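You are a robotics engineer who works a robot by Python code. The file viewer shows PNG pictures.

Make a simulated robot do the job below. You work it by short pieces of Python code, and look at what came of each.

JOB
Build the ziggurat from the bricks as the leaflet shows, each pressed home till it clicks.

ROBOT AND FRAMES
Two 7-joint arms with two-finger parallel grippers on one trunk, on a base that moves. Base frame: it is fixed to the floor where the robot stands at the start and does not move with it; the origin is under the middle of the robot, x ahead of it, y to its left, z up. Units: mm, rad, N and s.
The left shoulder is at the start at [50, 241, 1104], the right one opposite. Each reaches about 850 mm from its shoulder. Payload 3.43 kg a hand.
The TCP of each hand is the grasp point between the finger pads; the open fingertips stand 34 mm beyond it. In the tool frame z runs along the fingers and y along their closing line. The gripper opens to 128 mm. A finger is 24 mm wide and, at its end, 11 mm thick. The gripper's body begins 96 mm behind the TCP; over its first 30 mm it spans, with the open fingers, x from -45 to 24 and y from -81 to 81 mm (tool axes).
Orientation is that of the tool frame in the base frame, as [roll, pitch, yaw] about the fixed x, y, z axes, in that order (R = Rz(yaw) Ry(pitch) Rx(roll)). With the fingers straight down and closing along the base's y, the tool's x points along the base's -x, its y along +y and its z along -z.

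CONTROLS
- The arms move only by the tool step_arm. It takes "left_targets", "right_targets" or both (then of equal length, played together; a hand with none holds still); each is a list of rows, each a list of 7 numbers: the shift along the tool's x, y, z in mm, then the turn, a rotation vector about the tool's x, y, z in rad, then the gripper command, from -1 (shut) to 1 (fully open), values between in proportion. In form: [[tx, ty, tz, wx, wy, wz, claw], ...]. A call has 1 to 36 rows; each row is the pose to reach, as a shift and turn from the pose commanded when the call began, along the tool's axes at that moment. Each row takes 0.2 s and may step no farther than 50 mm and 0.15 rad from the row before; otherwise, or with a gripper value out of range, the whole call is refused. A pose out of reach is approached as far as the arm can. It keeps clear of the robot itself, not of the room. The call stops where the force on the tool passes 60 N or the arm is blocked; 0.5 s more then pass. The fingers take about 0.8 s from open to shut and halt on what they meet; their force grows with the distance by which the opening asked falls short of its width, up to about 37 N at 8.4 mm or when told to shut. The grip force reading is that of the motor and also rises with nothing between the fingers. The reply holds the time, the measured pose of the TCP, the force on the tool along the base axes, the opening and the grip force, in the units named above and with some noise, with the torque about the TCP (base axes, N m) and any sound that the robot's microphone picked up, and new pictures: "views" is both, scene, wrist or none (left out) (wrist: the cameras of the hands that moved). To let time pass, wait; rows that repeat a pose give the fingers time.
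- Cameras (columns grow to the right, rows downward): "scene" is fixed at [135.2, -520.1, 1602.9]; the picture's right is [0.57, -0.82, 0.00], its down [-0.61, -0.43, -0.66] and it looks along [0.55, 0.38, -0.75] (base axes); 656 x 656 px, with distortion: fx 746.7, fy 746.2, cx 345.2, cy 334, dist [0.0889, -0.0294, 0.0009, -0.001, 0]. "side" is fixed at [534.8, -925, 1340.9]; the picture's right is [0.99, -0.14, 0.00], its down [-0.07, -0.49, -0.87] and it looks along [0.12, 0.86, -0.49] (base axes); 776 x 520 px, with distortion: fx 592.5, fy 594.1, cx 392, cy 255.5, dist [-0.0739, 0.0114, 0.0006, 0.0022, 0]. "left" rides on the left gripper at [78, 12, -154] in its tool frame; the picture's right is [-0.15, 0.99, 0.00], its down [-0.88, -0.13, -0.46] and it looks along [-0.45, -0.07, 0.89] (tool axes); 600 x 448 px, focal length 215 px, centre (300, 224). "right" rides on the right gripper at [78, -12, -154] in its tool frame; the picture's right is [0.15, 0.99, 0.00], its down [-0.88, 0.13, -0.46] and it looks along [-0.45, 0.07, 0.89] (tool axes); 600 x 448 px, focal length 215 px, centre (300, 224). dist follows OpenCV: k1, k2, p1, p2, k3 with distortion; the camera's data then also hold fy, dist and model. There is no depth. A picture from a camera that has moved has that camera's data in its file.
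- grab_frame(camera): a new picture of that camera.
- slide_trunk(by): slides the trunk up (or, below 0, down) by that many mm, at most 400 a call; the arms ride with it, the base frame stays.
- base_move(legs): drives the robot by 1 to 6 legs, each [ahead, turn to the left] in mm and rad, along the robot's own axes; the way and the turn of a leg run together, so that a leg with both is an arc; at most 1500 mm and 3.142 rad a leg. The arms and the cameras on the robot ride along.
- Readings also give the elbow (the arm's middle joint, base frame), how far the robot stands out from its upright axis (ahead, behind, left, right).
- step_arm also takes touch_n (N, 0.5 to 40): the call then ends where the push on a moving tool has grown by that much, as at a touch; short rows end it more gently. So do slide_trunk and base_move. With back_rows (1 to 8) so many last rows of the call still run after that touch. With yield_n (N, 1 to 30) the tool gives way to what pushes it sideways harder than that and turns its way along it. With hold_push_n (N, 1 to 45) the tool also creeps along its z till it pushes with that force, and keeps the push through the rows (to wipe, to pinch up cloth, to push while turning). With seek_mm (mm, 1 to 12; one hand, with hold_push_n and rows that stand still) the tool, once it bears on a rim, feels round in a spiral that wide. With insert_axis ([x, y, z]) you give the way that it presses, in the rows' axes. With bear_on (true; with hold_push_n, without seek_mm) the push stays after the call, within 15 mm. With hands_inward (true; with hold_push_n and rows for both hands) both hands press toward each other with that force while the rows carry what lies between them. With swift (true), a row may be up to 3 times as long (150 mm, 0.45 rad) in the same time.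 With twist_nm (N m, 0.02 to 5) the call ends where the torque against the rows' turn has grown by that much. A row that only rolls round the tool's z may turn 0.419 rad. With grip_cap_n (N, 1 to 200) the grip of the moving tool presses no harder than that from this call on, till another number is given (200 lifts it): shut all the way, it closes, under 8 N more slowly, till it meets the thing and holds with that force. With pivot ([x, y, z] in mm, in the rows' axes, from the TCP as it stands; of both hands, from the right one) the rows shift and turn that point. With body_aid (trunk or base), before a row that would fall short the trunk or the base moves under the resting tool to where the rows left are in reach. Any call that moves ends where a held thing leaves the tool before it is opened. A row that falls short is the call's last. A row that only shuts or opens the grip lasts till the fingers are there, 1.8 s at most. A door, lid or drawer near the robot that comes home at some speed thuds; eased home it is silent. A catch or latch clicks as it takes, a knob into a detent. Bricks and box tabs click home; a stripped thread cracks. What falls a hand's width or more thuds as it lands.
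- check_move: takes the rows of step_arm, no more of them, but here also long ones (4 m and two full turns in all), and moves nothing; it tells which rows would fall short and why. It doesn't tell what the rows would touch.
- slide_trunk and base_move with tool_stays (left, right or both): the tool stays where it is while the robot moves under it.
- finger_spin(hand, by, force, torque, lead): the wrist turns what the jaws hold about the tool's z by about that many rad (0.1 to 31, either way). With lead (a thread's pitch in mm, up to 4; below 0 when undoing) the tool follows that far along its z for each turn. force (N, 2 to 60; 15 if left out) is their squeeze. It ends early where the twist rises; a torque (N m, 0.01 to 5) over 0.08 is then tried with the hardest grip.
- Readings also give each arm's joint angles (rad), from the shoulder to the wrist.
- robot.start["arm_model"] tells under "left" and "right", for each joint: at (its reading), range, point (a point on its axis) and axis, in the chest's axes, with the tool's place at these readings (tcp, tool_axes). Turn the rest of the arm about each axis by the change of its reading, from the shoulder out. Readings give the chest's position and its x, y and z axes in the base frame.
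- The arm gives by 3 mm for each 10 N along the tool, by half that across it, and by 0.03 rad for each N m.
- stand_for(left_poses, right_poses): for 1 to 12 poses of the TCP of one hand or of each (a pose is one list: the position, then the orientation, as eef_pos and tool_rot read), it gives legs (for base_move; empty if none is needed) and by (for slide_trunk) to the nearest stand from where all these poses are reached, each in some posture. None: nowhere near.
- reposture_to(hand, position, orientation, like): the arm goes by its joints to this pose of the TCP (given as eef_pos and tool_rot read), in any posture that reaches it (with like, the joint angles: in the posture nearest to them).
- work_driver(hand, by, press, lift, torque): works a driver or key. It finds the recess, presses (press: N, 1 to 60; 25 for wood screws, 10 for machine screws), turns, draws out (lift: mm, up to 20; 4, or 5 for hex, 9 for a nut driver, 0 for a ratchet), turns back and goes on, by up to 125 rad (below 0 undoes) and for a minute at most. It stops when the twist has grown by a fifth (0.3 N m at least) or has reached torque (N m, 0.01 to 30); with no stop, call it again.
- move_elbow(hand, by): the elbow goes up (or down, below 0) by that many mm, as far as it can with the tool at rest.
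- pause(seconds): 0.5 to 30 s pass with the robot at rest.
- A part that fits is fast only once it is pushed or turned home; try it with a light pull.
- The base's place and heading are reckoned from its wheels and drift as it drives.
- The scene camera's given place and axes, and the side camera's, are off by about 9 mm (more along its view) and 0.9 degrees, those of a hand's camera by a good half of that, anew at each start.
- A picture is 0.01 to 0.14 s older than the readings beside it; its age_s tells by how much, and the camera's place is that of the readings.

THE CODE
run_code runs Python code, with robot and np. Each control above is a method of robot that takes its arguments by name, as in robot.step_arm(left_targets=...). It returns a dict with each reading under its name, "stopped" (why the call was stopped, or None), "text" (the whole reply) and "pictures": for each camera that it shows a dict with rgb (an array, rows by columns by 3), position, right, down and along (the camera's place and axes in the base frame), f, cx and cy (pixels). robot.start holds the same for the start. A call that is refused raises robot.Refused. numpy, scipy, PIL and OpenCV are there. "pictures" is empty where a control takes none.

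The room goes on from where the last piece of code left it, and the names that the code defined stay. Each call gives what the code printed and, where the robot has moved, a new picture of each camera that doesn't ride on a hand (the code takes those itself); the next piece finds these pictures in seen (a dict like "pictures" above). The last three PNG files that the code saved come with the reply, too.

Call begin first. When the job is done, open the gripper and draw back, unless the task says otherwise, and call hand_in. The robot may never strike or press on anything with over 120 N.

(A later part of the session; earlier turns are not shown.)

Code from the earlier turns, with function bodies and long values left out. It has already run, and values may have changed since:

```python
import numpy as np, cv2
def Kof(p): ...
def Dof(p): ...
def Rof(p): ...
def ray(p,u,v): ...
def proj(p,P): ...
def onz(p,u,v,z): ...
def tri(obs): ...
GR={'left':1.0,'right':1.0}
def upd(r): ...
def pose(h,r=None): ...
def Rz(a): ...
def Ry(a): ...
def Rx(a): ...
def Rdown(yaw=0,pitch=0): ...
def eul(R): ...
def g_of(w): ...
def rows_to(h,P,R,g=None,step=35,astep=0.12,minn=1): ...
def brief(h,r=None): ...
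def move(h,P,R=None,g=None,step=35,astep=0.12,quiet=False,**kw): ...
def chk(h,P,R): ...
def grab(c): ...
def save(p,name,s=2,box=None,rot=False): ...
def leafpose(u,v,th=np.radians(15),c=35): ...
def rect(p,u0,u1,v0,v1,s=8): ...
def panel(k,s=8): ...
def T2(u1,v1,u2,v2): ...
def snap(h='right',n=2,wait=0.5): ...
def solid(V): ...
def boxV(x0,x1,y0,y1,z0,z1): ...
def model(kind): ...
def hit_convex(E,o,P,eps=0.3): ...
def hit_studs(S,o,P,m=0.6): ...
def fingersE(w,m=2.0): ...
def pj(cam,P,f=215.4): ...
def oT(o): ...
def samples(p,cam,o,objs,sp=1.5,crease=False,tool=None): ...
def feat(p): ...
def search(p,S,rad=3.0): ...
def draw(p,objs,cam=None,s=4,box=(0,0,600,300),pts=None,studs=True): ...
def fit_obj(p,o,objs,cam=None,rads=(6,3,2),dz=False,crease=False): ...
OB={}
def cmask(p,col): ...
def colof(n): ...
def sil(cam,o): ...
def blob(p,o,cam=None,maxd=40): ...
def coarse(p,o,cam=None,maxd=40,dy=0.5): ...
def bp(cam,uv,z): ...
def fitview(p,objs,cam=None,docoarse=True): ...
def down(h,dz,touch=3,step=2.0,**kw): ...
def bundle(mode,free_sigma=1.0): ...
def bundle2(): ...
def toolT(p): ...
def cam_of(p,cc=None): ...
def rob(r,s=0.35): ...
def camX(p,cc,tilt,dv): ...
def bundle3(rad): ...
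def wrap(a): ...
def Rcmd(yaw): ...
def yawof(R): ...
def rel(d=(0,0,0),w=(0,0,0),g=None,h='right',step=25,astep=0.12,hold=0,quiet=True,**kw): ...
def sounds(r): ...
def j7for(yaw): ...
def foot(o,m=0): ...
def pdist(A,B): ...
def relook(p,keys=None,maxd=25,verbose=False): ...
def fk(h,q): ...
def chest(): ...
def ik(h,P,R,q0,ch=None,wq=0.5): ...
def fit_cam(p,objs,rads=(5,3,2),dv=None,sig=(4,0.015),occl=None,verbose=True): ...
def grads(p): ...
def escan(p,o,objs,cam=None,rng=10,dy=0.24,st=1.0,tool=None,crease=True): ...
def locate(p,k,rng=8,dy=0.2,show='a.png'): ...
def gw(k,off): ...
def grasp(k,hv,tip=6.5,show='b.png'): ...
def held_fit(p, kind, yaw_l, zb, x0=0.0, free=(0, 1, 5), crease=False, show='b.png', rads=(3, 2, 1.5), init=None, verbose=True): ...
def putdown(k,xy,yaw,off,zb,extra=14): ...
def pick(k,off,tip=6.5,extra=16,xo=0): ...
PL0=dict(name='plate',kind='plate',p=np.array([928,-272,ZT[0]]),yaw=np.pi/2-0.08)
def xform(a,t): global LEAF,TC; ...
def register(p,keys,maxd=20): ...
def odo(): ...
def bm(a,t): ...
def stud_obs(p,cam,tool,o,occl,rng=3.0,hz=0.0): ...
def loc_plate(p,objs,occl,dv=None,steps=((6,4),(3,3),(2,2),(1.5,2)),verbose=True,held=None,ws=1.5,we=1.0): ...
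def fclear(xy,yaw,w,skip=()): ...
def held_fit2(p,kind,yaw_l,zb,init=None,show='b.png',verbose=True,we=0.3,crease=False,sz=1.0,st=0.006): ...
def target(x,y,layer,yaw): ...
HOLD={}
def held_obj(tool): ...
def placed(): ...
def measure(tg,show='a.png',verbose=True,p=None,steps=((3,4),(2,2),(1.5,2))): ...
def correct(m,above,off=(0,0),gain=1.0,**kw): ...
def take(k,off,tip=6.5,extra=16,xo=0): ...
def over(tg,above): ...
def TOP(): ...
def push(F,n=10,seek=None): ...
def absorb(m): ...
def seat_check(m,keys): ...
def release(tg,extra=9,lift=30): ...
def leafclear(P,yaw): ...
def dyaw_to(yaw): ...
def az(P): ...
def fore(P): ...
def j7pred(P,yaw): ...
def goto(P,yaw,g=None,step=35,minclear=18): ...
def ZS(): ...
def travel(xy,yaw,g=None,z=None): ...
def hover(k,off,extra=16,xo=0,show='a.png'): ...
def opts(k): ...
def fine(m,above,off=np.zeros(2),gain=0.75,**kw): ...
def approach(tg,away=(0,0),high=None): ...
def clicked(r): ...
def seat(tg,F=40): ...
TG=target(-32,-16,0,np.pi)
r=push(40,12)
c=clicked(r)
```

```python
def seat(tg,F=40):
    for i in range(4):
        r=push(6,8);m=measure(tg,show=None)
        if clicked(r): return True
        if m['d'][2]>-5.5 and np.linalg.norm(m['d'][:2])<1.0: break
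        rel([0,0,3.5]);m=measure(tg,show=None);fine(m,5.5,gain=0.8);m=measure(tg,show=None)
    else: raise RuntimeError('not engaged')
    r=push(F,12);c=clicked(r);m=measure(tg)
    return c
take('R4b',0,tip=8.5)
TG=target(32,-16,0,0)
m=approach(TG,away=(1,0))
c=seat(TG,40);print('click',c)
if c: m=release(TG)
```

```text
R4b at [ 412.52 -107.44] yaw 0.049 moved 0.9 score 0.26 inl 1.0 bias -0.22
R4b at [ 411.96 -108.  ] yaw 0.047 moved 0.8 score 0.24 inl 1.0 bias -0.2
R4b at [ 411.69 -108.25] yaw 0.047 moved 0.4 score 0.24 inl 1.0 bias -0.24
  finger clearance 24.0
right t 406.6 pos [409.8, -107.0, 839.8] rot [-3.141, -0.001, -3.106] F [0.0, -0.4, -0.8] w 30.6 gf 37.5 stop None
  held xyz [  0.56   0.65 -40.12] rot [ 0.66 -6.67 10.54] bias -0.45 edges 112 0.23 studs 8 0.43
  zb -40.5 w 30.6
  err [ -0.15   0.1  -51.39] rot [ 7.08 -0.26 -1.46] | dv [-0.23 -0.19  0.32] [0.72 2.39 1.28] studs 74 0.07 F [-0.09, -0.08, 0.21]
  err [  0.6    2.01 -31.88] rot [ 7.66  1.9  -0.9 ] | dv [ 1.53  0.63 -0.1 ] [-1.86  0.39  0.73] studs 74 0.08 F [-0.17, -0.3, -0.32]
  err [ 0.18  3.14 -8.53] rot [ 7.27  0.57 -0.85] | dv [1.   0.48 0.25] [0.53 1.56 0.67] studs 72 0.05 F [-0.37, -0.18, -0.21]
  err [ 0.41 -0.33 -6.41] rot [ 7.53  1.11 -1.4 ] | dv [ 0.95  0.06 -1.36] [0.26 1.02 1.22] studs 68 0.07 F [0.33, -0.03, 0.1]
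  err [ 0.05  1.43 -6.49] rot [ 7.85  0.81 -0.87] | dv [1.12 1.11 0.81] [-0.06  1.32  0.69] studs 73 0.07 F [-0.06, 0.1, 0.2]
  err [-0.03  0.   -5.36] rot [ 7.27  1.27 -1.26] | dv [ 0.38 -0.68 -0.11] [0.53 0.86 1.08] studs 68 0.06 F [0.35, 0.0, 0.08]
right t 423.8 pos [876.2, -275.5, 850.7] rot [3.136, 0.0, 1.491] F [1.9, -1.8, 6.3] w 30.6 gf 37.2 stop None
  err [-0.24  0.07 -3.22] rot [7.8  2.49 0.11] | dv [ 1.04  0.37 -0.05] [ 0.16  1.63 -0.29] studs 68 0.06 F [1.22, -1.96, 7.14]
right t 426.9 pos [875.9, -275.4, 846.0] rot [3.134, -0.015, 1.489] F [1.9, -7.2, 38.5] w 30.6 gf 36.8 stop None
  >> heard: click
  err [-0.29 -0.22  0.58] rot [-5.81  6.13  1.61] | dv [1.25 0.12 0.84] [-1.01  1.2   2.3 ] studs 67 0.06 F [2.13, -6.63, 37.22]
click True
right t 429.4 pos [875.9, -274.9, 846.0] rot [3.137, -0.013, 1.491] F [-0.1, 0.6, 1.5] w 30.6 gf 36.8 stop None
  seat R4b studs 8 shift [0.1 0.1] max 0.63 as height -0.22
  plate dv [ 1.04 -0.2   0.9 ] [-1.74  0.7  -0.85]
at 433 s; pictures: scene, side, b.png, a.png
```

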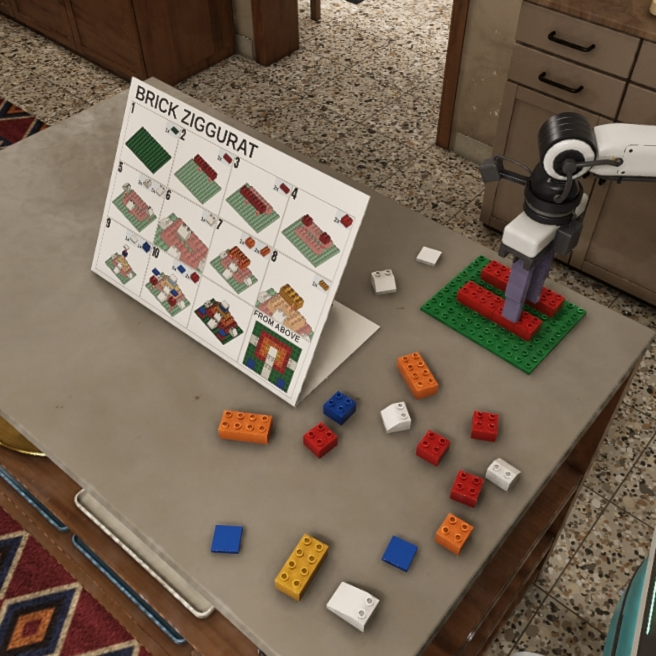

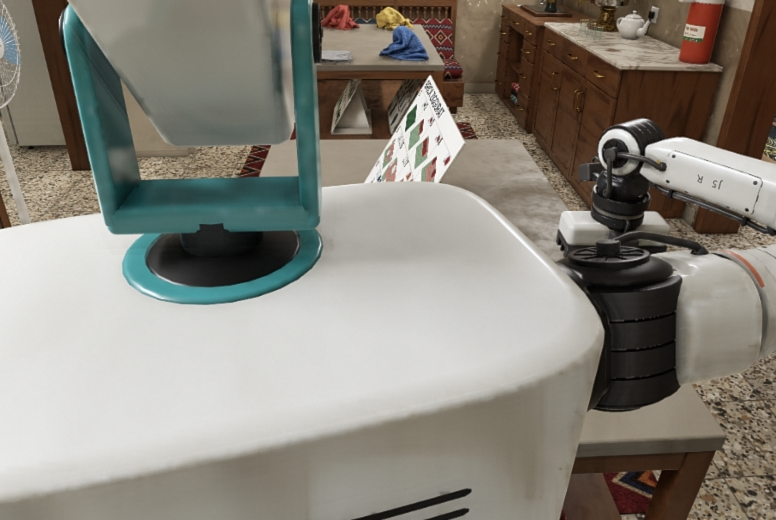

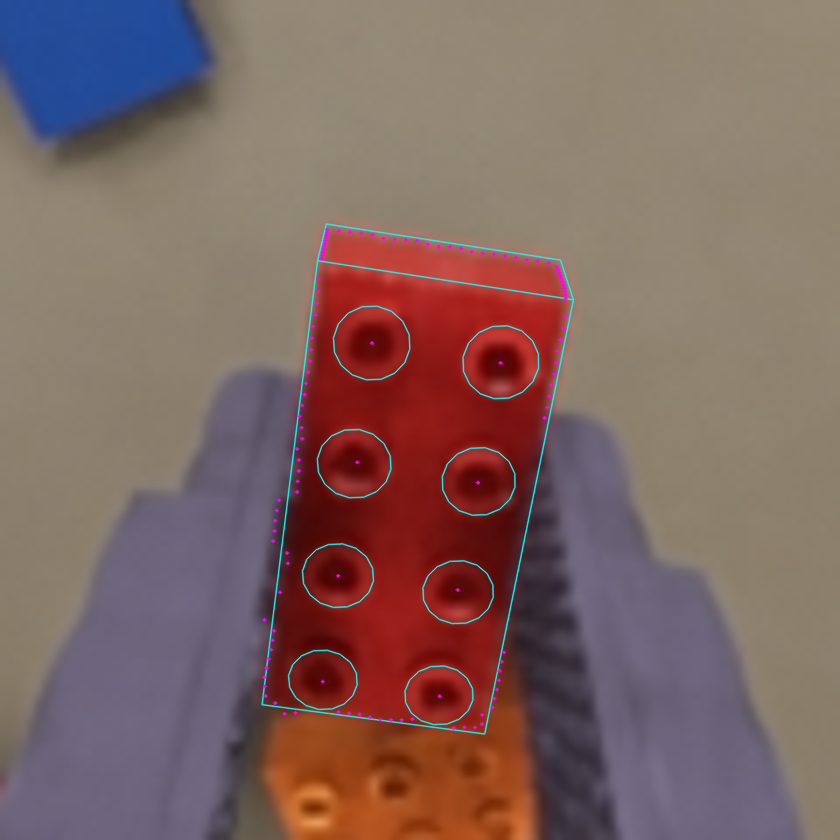

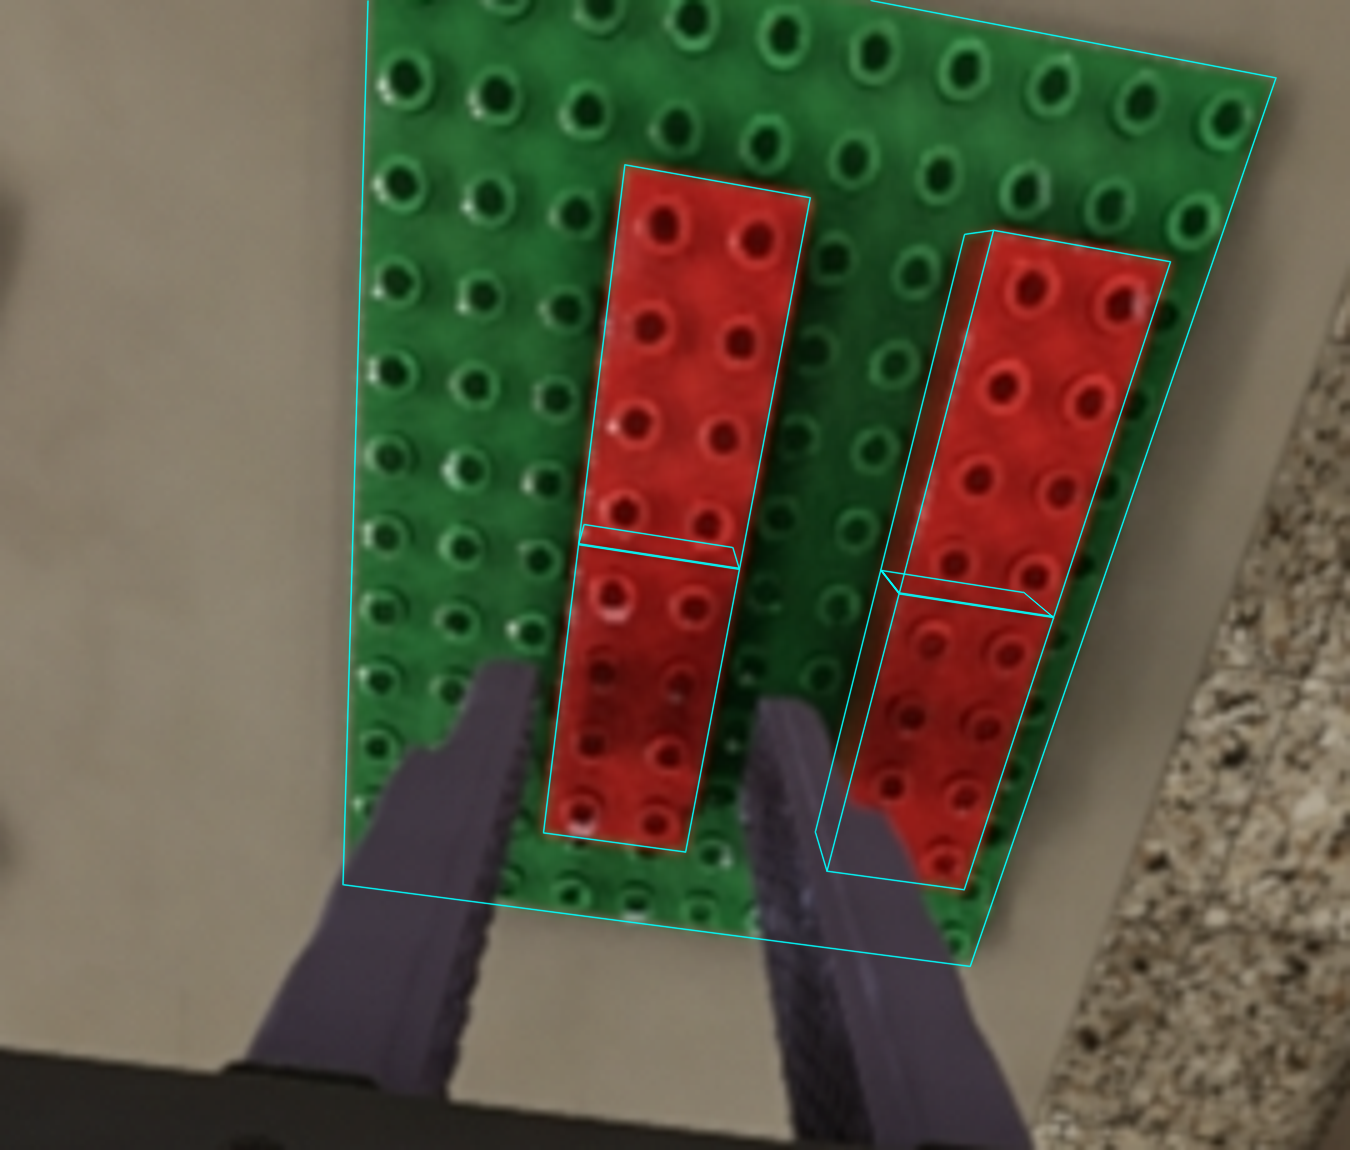

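```python
for k in('R2a','R2b','R2c','R2d'): opts(k)
def bestoff(k,cands=(0,1,2,3),yaw_pref=0.):
    o=OB[k];b=[]
    for i in cands:
        off=i*np.pi/2;y=o['yaw']+off;f=fclear(o['p'],y,gw(k,off)+16,skip=(k,));l=leafclear(np.r_[o['p'][:2],840],y);j=wrap(j7pred(o['p'],y))
        if l>22 and abs(j)<2.6: b.append((min(f,12)+min(l,50)*0.1-abs(wrap(y-yaw_pref)),off))
    return max(b)[1]
def lineup(tg,above,tol=0.4,n=8,a=np.zeros(2),ax=None):
    m=measure(tg,show=None)
    for i in range(n):
        e=m['d'][:2]+a;ok=np.linalg.norm(e)<tol if ax is None else (abs(e@ax)<tol and np.linalg.norm(e)<1.0)
        if ok and abs(m['w'][2])<0.009 and np.abs(m['w']).max()<0.012 and abs(m['d'][2]+above)<1.5: break
        fine(m,above,a,gain=0.6);m=measure(tg,show=None)
    return m
def goover(tg,high):
    yaw=tg[1]+HOLD['off']-HOLD['x'][5];P=tg[0]+[0,0,high]-Rz(yaw)@HOLD['x'][:3]
    travel(P[:2],yaw,z=max(ZS(),P[2]+10))
    m=measure(tg,steps=((6,6),(3,3),(1.5,2)),show=None);correct(m,high)
off=bestoff('R2d');take('R2d',off,tip=8.5)
TG=target(-48,16,0,np.pi/2-off)
goover(TG,30)
PY=Rz(PL0['yaw'])[:2,1]
m=lineup(TG,23,0.3,ax=PY);m=measure(TG,p=m['p'])
held_fit2(m['p'],'b2',HOLD['yl'],HOLD['zb'],init=HOLD['x'],show=None)
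```

```text
R2a off 0 yaw 0.05 fing 7.5 leaf 75.0 76.0 j7 -0.24 reach 323
R2a off 1 yaw 1.62 fing 19.2 leaf 124.0 121.0 j7 -1.81 reach 323
R2a off 2 yaw -3.09 fing 7.5 leaf 76.0 81.0 j7 2.9 reach 323
R2a off 3 yaw -1.52 fing 19.2 leaf 73.0 92.0 j7 1.33 reach 323
R2b off 0 yaw -0.17 fing 22.2 leaf 25.0 55.0 j7 -0.23 reach 464
R2b off 1 yaw 1.4 fing 2.6 leaf 24.0 36.0 j7 -1.8 reach 464
R2b off 2 yaw 2.97 fing 22.2 leaf 25.0 55.0 j7 2.91 reach 464
R2b off 3 yaw -1.74 fing 2.6 leaf 41.0 51.0 j7 1.34 reach 464
R2c off 0 yaw 0.22 fing 9.1 leaf 135.0 142.0 j7 -0.15 reach 273
R2c off 1 yaw 1.79 fing 3.4 leaf 171.0 171.0 j7 -1.72 reach 273
R2c off 2 yaw -2.93 fing 9.1 leaf 142.0 152.0 j7 2.99 reach 273
R2c off 3 yaw -1.36 fing 3.4 leaf 148.0 165.0 j7 1.42 reach 273
R2d off 0 yaw 0.47 fing 24.3 leaf 100.0 100.0 j7 -0.77 reach 278
R2d off 1 yaw 2.04 fing 12.9 leaf 135.0 126.0 j7 -2.34 reach 278
R2d off 2 yaw -2.67 fing 24.3 leaf 108.0 108.0 j7 2.37 reach 278
R2d off 3 yaw -1.1 fing 12.9 leaf 107.0 115.0 j7 0.8 reach 278
R2d at [ 684.62 -330.02] yaw 0.461 moved 3.0 score 0.24 inl 0.98 bias -0.26
R2d at [ 685.75 -330.88] yaw 0.461 moved 1.4 score 0.23 inl 1.0 bias -0.27
R2d at [ 685.08 -330.63] yaw 0.46 moved 0.7 score 0.24 inl 1.0 bias -0.27
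  finger clearance 26.9
right t 443.6 pos [683.8, -327.8, 840.6] rot [-3.141, 0.002, -2.69] F [0.0, -0.7, -0.2] w 30.5 gf 37.4 stop None
  held xyz [  0.5    0.88 -40.87] rot [ 1.53 -1.1  -2.04] bias -0.25 edges 79 0.36 studs 4 0.08
  zb -41.3 w 30.5
  err [ -3.59   1.07 -51.33] rot [-4.08  4.14 -0.2 ] | dv [2.38 0.88 0.4 ] [-0.02 -2.31 -0.76] studs 80 0.06 F [-0.08, -0.02, 0.33]
  err [  0.94  -1.76 -30.06] rot [ 2.24 -1.81 -0.1 ] | dv [ 0.79  1.47 -0.17] [-0.63 -3.75 -0.85] studs 78 0.07 F [0.18, 0.28, -0.14]
  err [  0.35  -0.4  -23.17] rot [ 1.8  -2.76 -0.2 ] | dv [ 0.02  0.6  -0.16] [-2.19 -2.67 -0.74] studs 78 0.07 F [0.54, 0.1, -0.07]
  err [  0.47   0.63 -22.81] rot [ 1.01 -2.1  -0.04] | dv [ 0.88 -0.47  1.28] [ 0.59 -3.47 -0.91] studs 77 0.09 F [-0.25, 0.4, 0.06]
  err [  1.18  -0.25 -22.76] rot [ 1.64 -1.69 -0.22] | dv [0.75 0.84 0.84] [-2.03 -3.75 -0.72] studs 78 0.08 F [-0.24, -0.17, -0.12]
  err [ -0.36   0.03 -22.78] rot [ 1.46 -2.19  0.26] | dv [ 0.71  0.95 -0.05] [ 0.14 -3.38 -1.22] studs 78 0.07 F [0.09, -0.07, -0.53]
  err [ -0.28  -0.02 -22.72] rot [ 1.14 -2.87 -0.2 ] | dv [ 0.75  0.89 -0.1 ] [-1.53 -2.57 -0.74] studs 78 0.08 F [0.01, -0.04, -0.2]
  err [ -0.28  -0.02 -22.72] rot [ 1.14 -2.87 -0.2 ] | dv [ 0.75  0.89 -0.1 ] [-1.53 -2.56 -0.74] studs 78 0.08 F [0.01, -0.04, -0.2]
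  held xyz [  0.47   0.59 -41.18] rot [-0.51 -0.46  3.17] bias 0.02 edges 78 0.41 studs 4 0.15
at 455 s; pictures: scene, side, b.png, a.png
```

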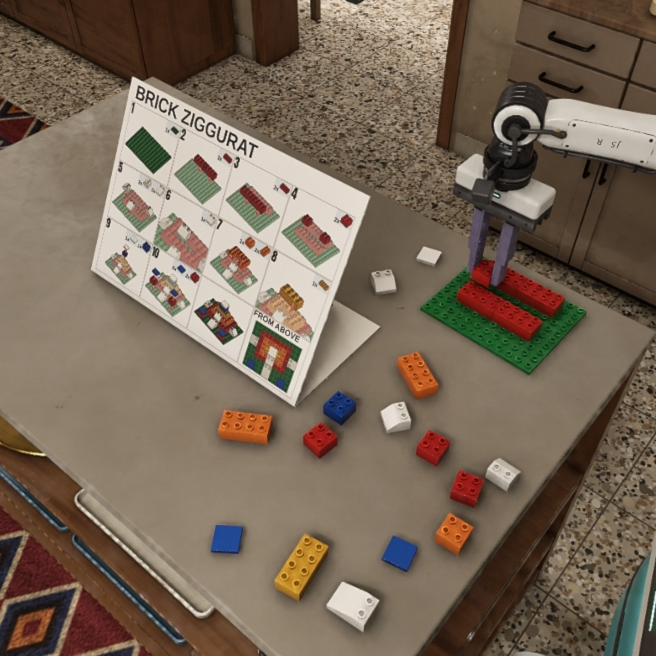

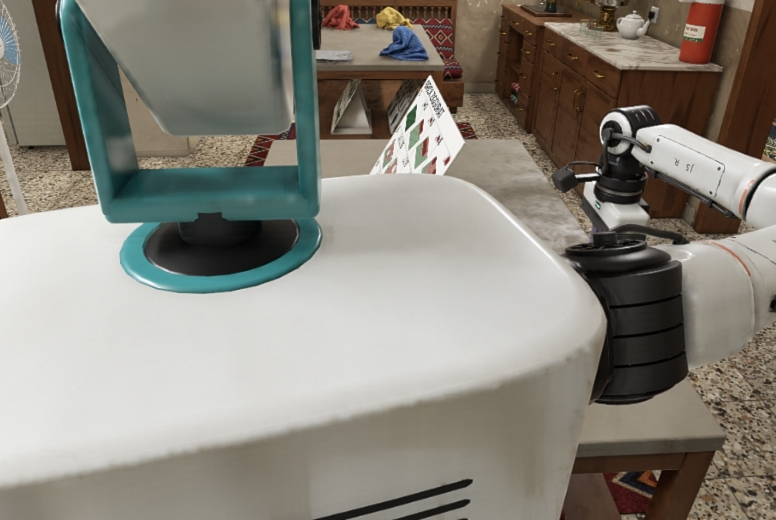

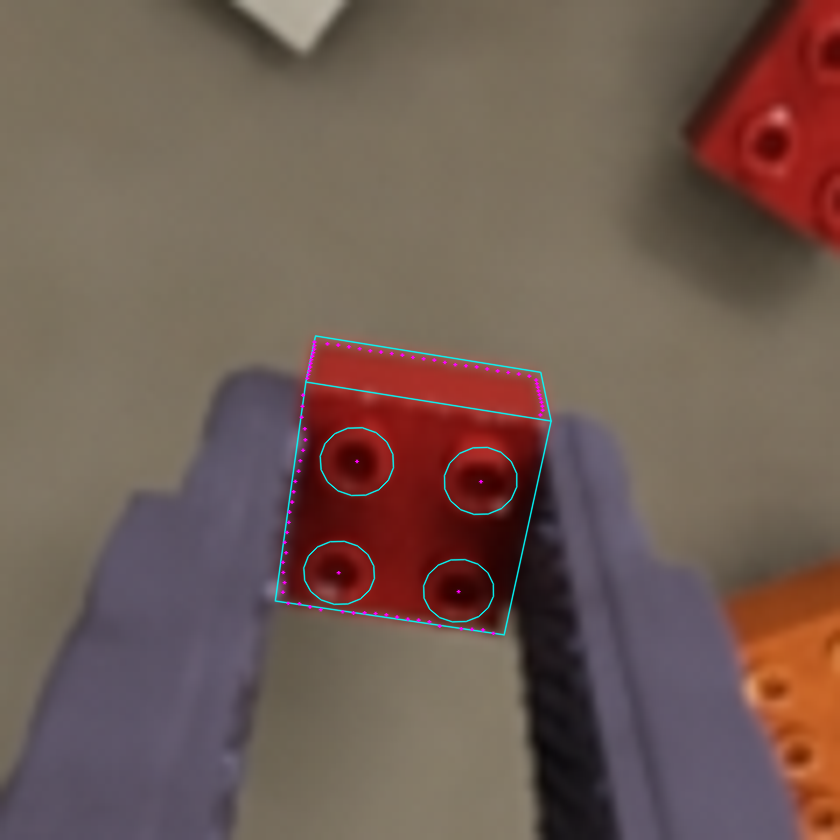

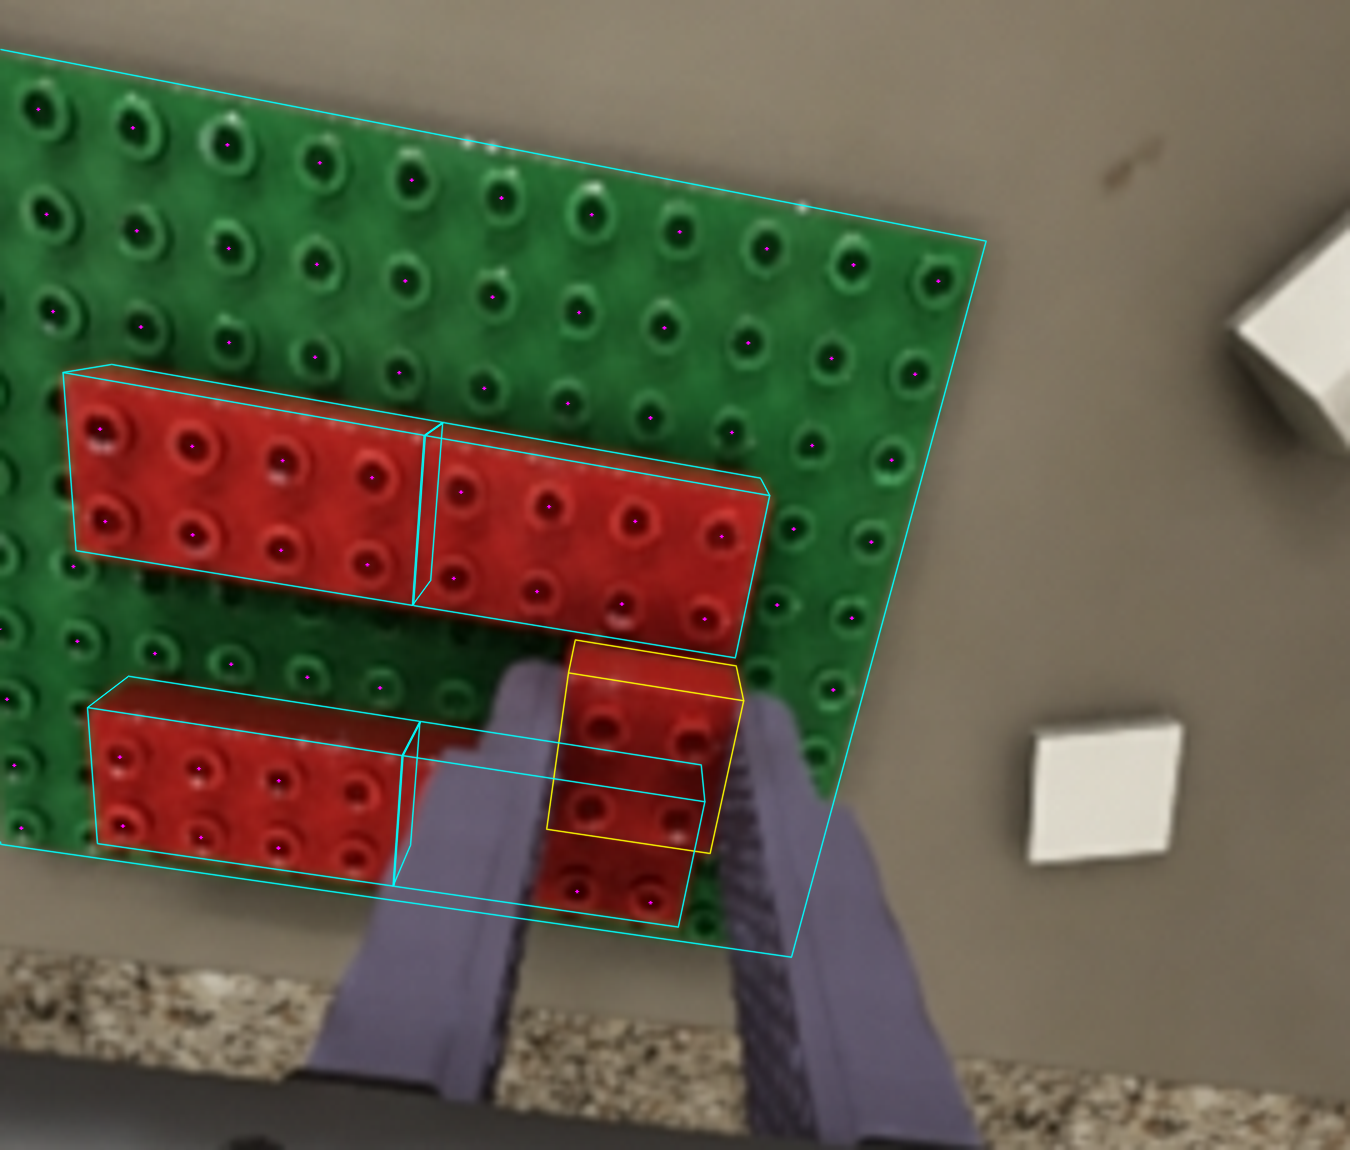

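```python
r=rel([0,0,m['d'][2]+7],step=1.5,touch_n=4);m=measure(TG)
```

```text
right t 456.7 pos [911.0, -198.7, 866.7] rot [-3.141, -0.005, 3.076] F [-0.1, 0.8, 0.4] w 30.5 gf 36.6 stop stopped in row 6 (right hand): the force on the tool changed by as much as was asked; the commanded pose now lies on the row's line, as far along as the tool got
  err [  0.7    0.49 -17.85] rot [ 2.   -1.75 -0.07] | dv [ 1.93 -0.29 -0.68] [-2.39 -3.69 -0.87] studs 78 0.08 F [0.22, 0.04, 0.5]
at 457 s; pictures: scene, side, a.png
```

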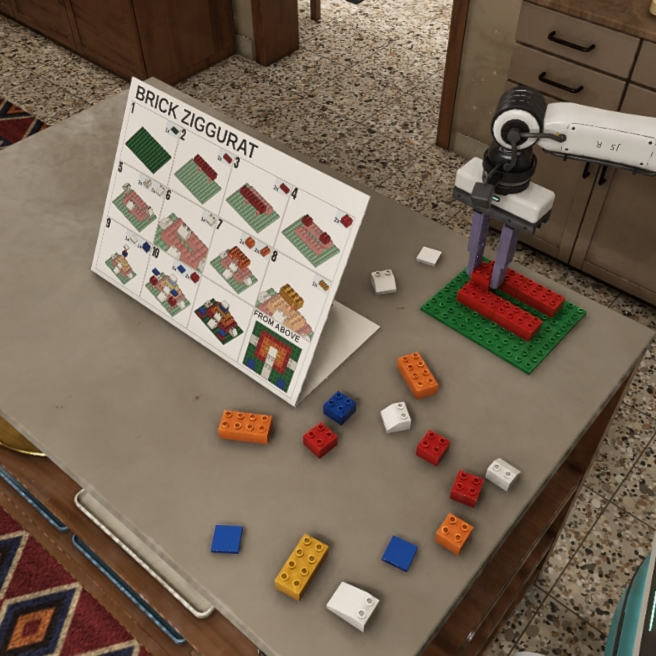

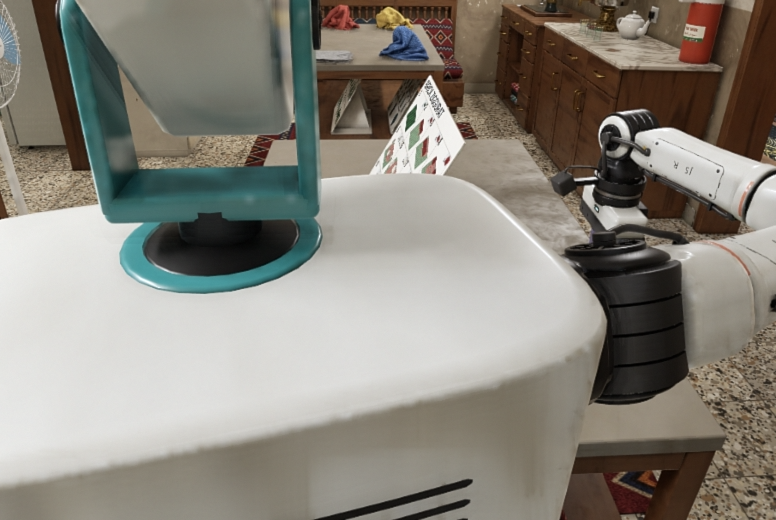

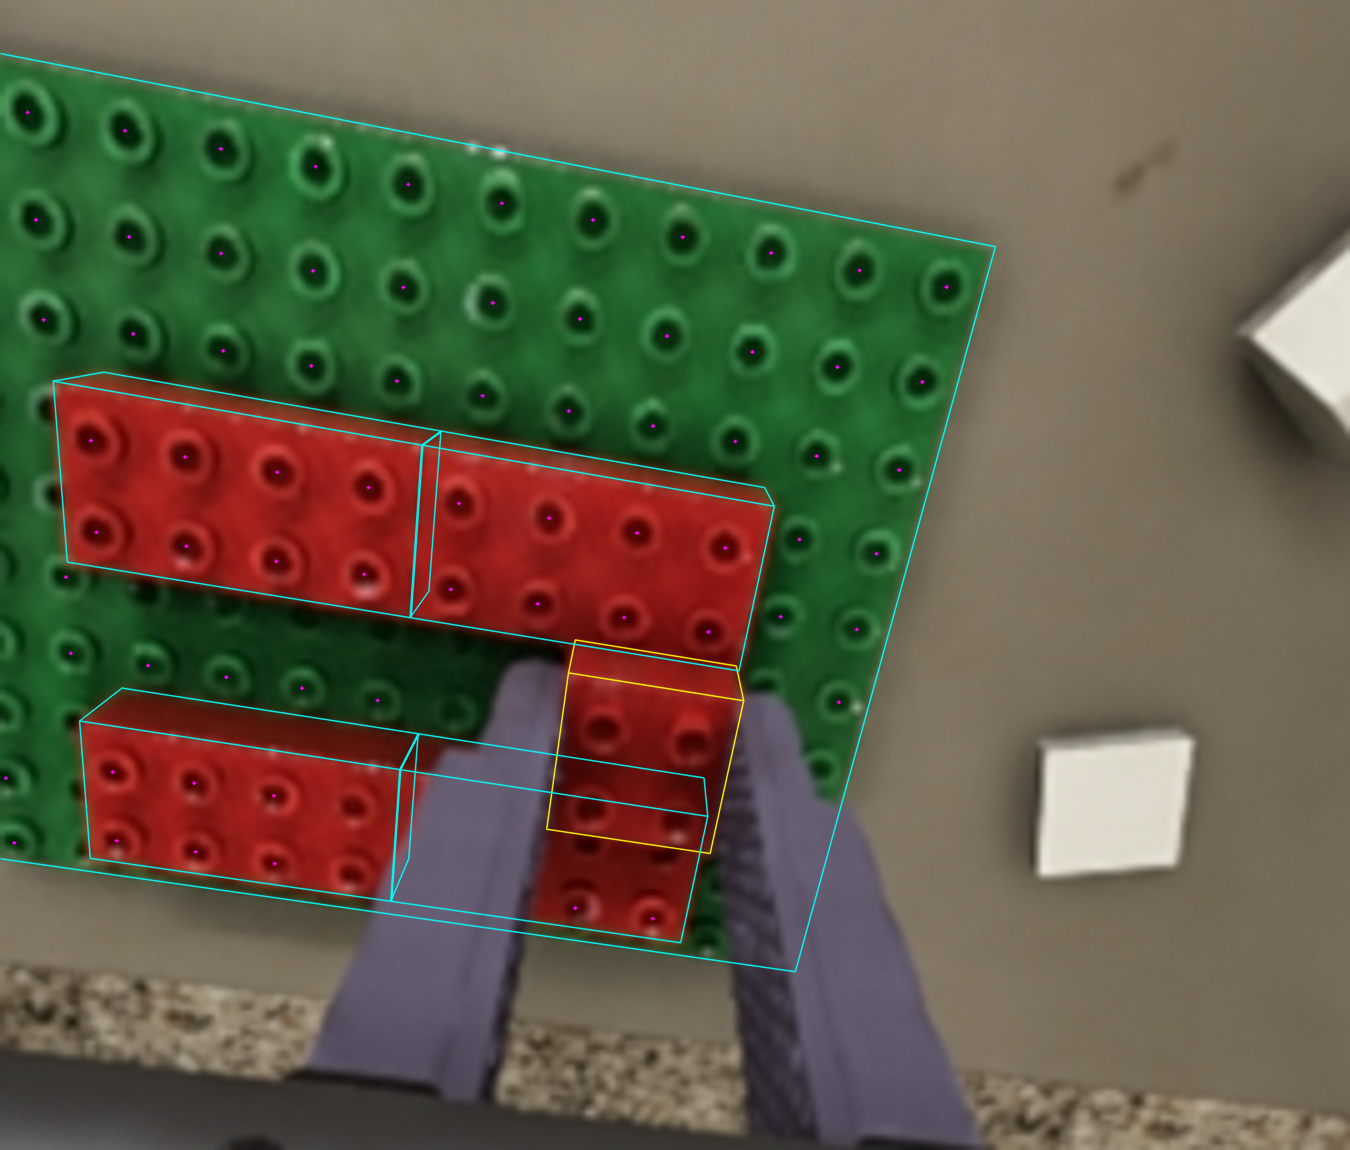

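```python
def slide(d,F=2,n=8,hold=3):
    R0=pose('right')[1];v=R0.T@np.r_[d,0]
    rows=[[float(v[0]*min(i/n,1)),float(v[1]*min(i/n,1)),0,0,0,0,GR['right']] for i in range(1,n+hold+1)]
    r=upd(robot.step_arm(right_targets=rows,hold_push_n=F));brief('right');sounds(r);return r
slide(np.array([1.1,0.3]));m=measure(TG)
```

```text
right t 459.7 pos [912.8, -200.3, 864.0] rot [-3.139, -0.005, 3.076] F [-0.4, 0.2, 0.3] w 30.5 gf 36.9 stop None
  err [ -0.39   0.35 -15.51] rot [ 2.68 -1.82 -0.08] | dv [ 1.23  1.48 -0.32] [-1.07 -3.75 -0.87] studs 78 0.08 F [-0.14, 0.05, -0.31]
at 460 s; pictures: scene, side, a.png
```

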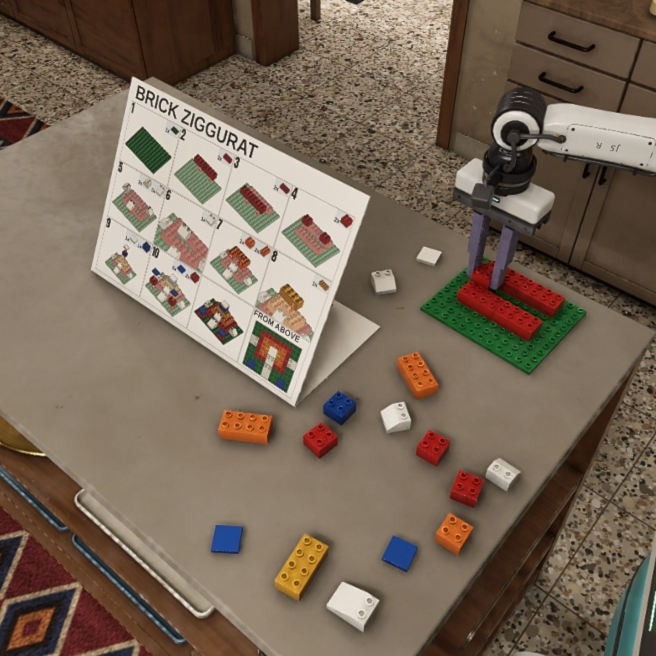

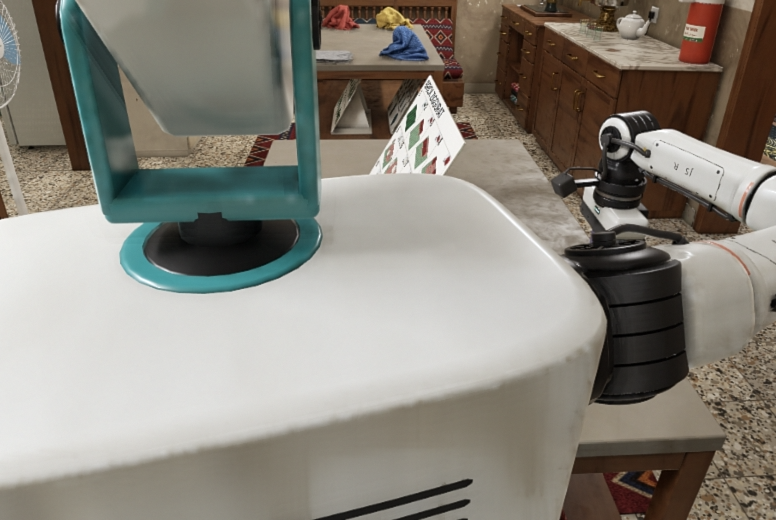

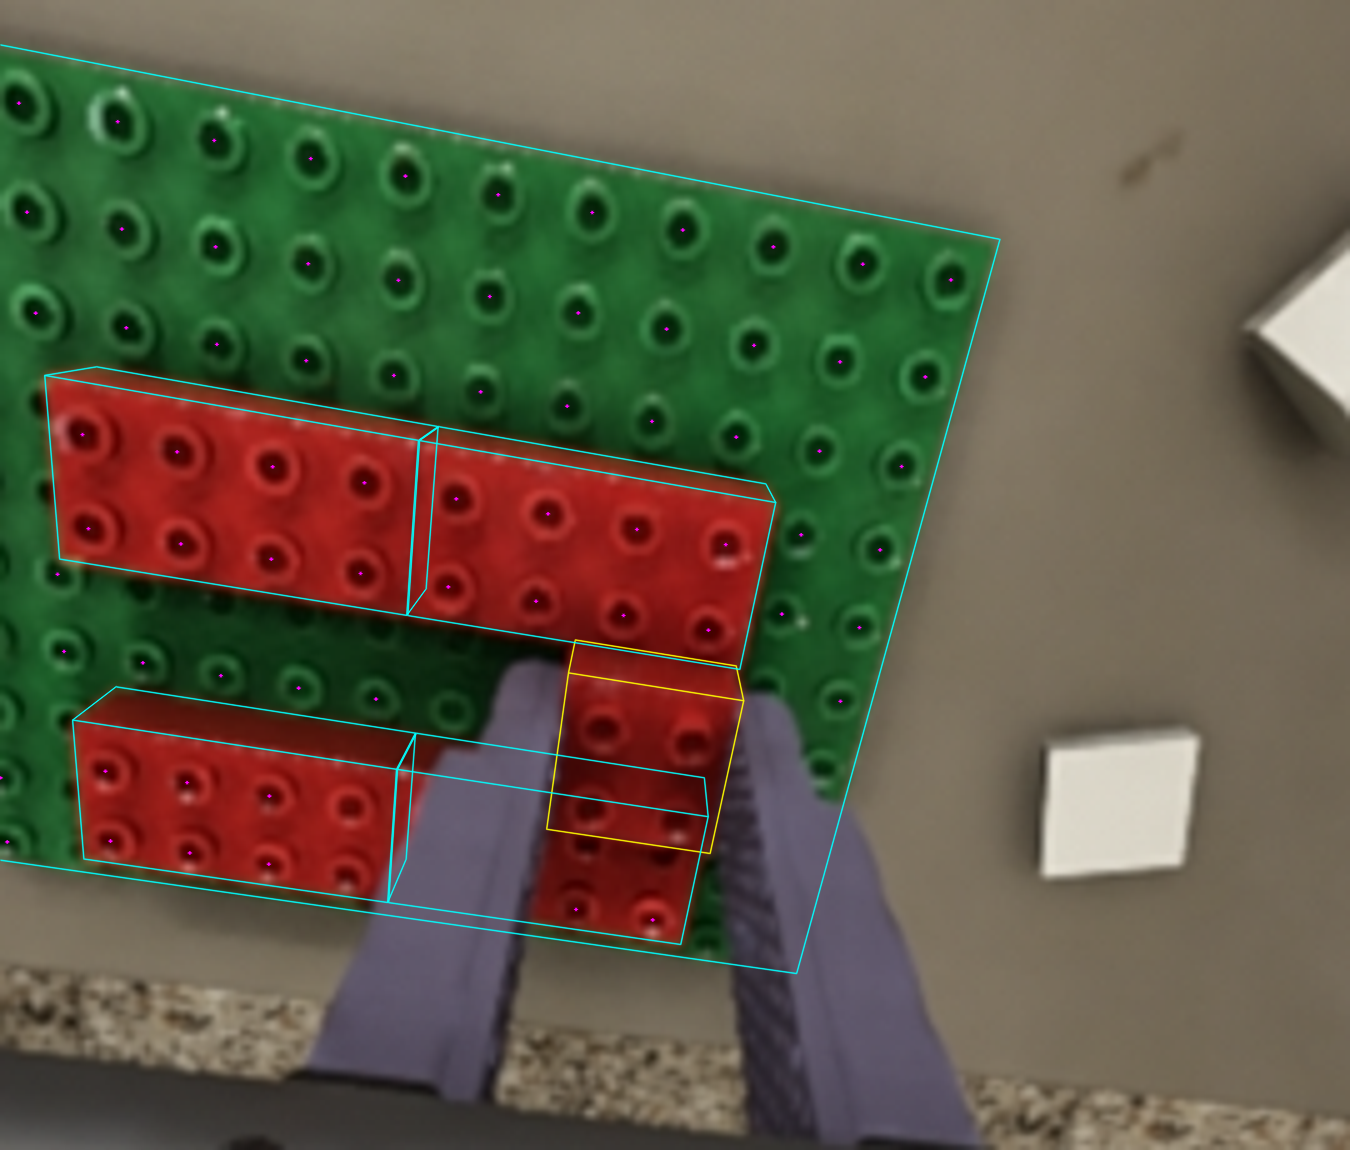

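```python
r=rel([0,0,m['d'][2]+6],step=1.5,touch_n=5);m=measure(TG,show=None)
m=lineup(TG,6,0.6,n=3)
c=seat(TG,30);print('click',c)
if c: m=release(TG)
```

```text
err [-0.32  0.01 -6.81] rot [ 2.51 -2.42  2.01] | dv [1.58 1.31 0.79] [-0.91 -3.15 -2.96] studs 80 0.07 F [-0.25, 0.29, -0.17]
  err [-0.36 -0.03 -6.96] rot [ 1.94 -2.57  2.01] | dv [1.52 1.33 0.84] [-2.34 -2.87 -2.95] studs 80 0.08 F [0.26, -0.02, 0.0]
right t 464.7 pos [913.2, -199.8, 850.1] rot [-3.14, -0.005, 3.074] F [-0.2, -0.9, 4.5] w 30.5 gf 37.1 stop None
  err [-0.51 -0.26 -1.65] rot [ 0.96 -1.51  3.56] | dv [ 0.93  1.52 -0.28] [-0.36 -3.99 -2.51] studs 78 0.07 F [0.02, -0.79, 5.44]
right t 467.9 pos [912.8, -198.7, 847.7] rot [3.141, -0.005, 3.071] F [1.3, -4.2, 29.8] w 30.5 gf 37.1 stop None
  >> heard: click
  err [-0.5  -0.33  1.36] rot [-4.72 -1.47  5.82] | dv [ 1.31  0.26 -0.89] [ 3.13 -3.88 -1.78] studs 77 0.09 F [0.9, -4.34, 29.21]
click True
right t 470.3 pos [913.2, -198.9, 847.7] rot [-3.142, -0.004, 3.075] F [-0.5, 0.0, 1.8] w 30.5 gf 37.1 stop None
  seat R2d studs 4 shift [0.   0.07] max 0.18 as height 0.03
  plate dv [0.68 1.11 1.37] [-0.59 -3.05 -4.16]
at 474 s; pictures: scene, side, a.png
```

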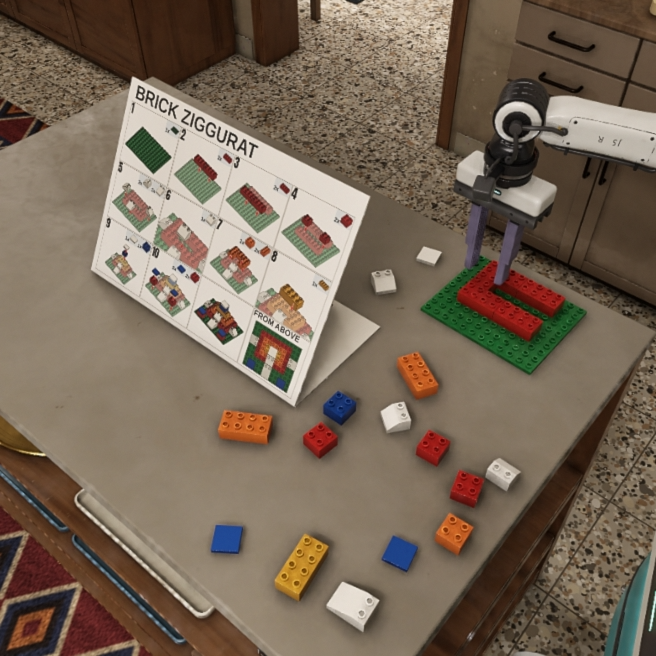

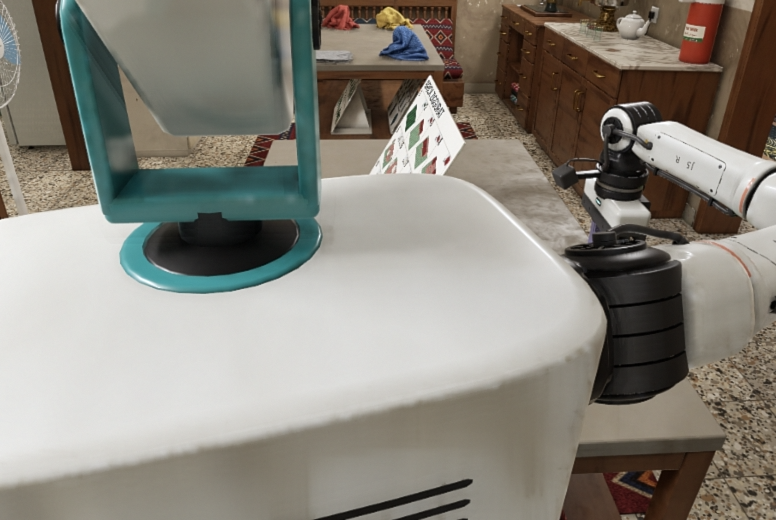

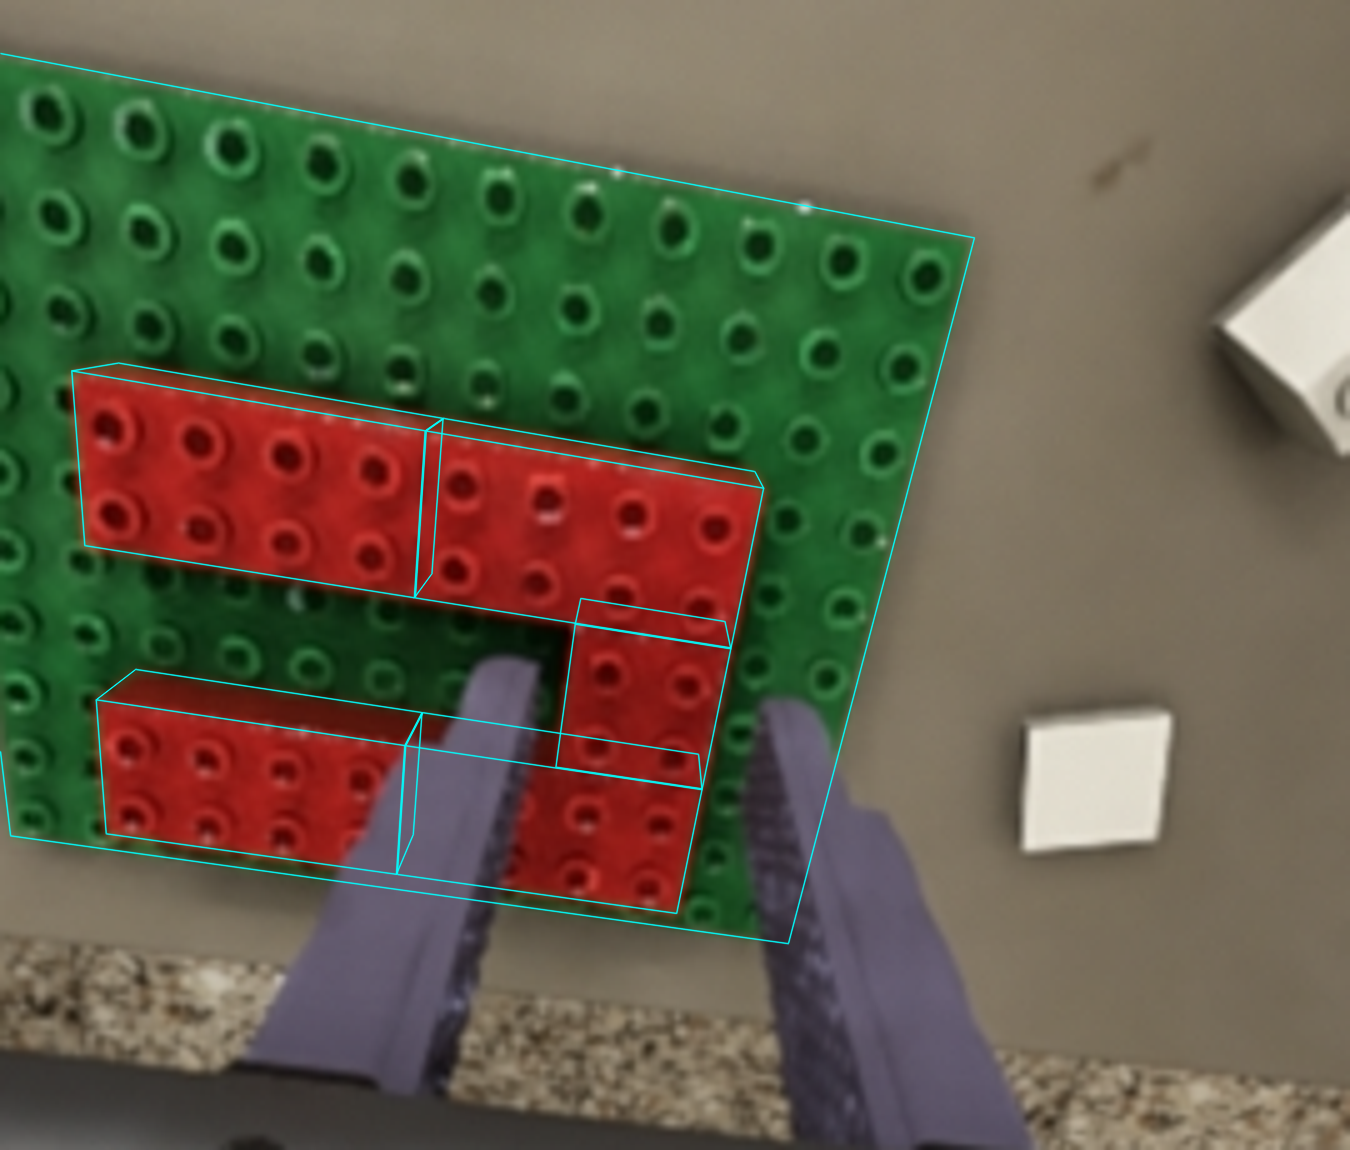

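```python
def zfix(dz): HOLD['x'][:3]+=dz*np.array([-0.455,-0.065,1])
def slot(tg,ax):
    m=lineup(tg,22.5,0.35,ax=ax)
    r=rel([0,0,m['d'][2]+6.5],step=1.5,touch_n=4);m=measure(tg,show=None);first=True
    for i in range(6):
        if m['d'][2]>-8.5: return m
        if m['d'][2]<-16.5:
            if first: zfix(-(19.2+m['d'][2])*-0.7);m=measure(tg,p=m['p'],show=None);first=False
            e=m['d'][:2];s=e@ax
            slide(e*0.7+ax*(0.3*s+0.2*np.sign(s)));m=measure(tg,show=None)
        if m['d'][2]>-16.5:
            r=rel([0,0,m['d'][2]+6.5],step=1.5,touch_n=5);m=measure(tg,show=None)
    raise RuntimeError('slot')
take('R2b',0,tip=8.5)
TG=target(48,16,0,np.pi/2)
goover(TG,28)
m=slot(TG,Rz(PL0['yaw'])[:2,1])
m=lineup(TG,6,0.7,n=3)
c=seat(TG,30);print('click',c)
if c: m=release(TG)
```

```text
R2b at [ 538.52 -171.66] yaw -0.16 moved 3.7 score 0.24 inl 0.94 bias -0.22
R2b at [ 539.23 -172.33] yaw -0.164 moved 1.0 score 0.23 inl 1.0 bias -0.3
  finger clearance 22.2
right t 483.1 pos [537.7, -171.6, 839.3] rot [-3.14, 0.002, 2.965] F [-0.4, 0.1, 0.8] w 30.6 gf 37.3 stop None
  held xyz [  1.53   0.56 -40.21] rot [ 0.68 -3.73  5.91] bias -0.29 edges 78 0.23 studs 4 0.68
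  zb -40.0 w 30.6
  err [  0.94   0.52 -53.93] rot [-3.4  11.75 -1.81] | dv [ 2.27 -0.01 -0.57] [ 2.61 -3.49 -0.94] studs 76 0.08 F [0.1, 0.1, -0.01]
  err [ -0.05   0.85 -27.09] rot [-3.54 -1.79 -1.95] | dv [ 1.11 -0.44 -0.49] [-0.22 -3.79 -1.78] studs 77 0.06 F [-0.17, 0.17, -0.52]
  err [ -1.03   0.14 -22.87] rot [-3.04 -1.78 -2.29] | dv [1.89 0.29 0.39] [-0.72 -3.8  -1.44] studs 77 0.07 F [0.08, -0.02, -0.21]
  err [ -0.44  -0.67 -22.93] rot [-2.05 -0.7  -1.37] | dv [ 1.55 -0.16  0.75] [-1.71 -4.88 -2.36] studs 77 0.07 F [0.06, -0.14, -0.25]
  err [ -0.41  -0.67 -22.89] rot [-2.29 -1.34 -1.58] | dv [ 1.65 -0.17  0.71] [-1.47 -4.24 -2.14] studs 77 0.07 F [-0.29, 0.34, -0.36]
  err [ -0.14   0.64 -21.82] rot [-2.24 -1.53 -1.52] | dv [ 1.39 -0.68  0.64] [-1.52 -4.05 -2.2 ] studs 77 0.05 F [-0.16, -0.05, -0.17]
  err [-0.94 -0.25 -7.  ] rot [-2.93 -1.88  0.08] | dv [ 0.31 -0.12  0.82] [-0.83 -3.7  -3.81] studs 76 0.07 F [0.26, 0.21, 0.51]
  err [-1.   -0.27 -7.05] rot [-3.   -2.24  0.3 ] | dv [ 0.28 -0.2   0.77] [-0.77 -3.33 -4.03] studs 76 0.07 F [-0.03, 0.19, 0.3]
  err [-1.05 -0.28 -6.04] rot [-2.92 -1.64  0.04] | dv [ 1.    0.11 -0.44] [-0.84 -3.93 -3.76] studs 78 0.07 F [0.09, -0.14, 0.09]
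  err [-0.55  0.28 -5.98] rot [-3.27 -0.46 -0.09] | dv [1.05 0.34 0.6 ] [-0.49 -5.11 -3.64] studs 79 0.06 F [0.36, 0.41, -0.28]
right t 502.2 pos [905.5, -295.6, 849.1] rot [3.139, -0.012, 3.069] F [-0.5, -0.7, 5.8] w 30.6 gf 36.9 stop None
  err [-0.88  0.12 -1.33] rot [-2.56 -5.06  0.71] | dv [ 1.37  0.23 -0.24] [-0.49 -4.57  1.57] studs 78 0.07 F [0.71, -0.59, 4.64]
right t 505.4 pos [904.5, -294.8, 846.5] rot [3.135, -0.002, 3.07] F [0.8, -2.0, 29.1] w 30.6 gf 37.0 stop None
  >> heard: click
  err [-0.85  0.06  1.75] rot [-3.94  3.9   1.48] | dv [ 1.98 -0.56 -0.74] [-2.4  -3.26 -0.22] studs 78 0.07 F [1.14, -2.08, 28.34]
click True
right t 507.7 pos [904.8, -294.8, 846.6] rot [3.139, -0.007, 3.071] F [-0.1, -0.3, 2.0] w 30.6 gf 37.0 stop None
  seat R2b studs 4 shift [-0.    0.01] max 0.26 as height 0.0
  plate dv [2.2  0.94 0.17] [ 2.05 -3.65  1.85]
at 511 s; pictures: scene, side, b.png, a.png
```

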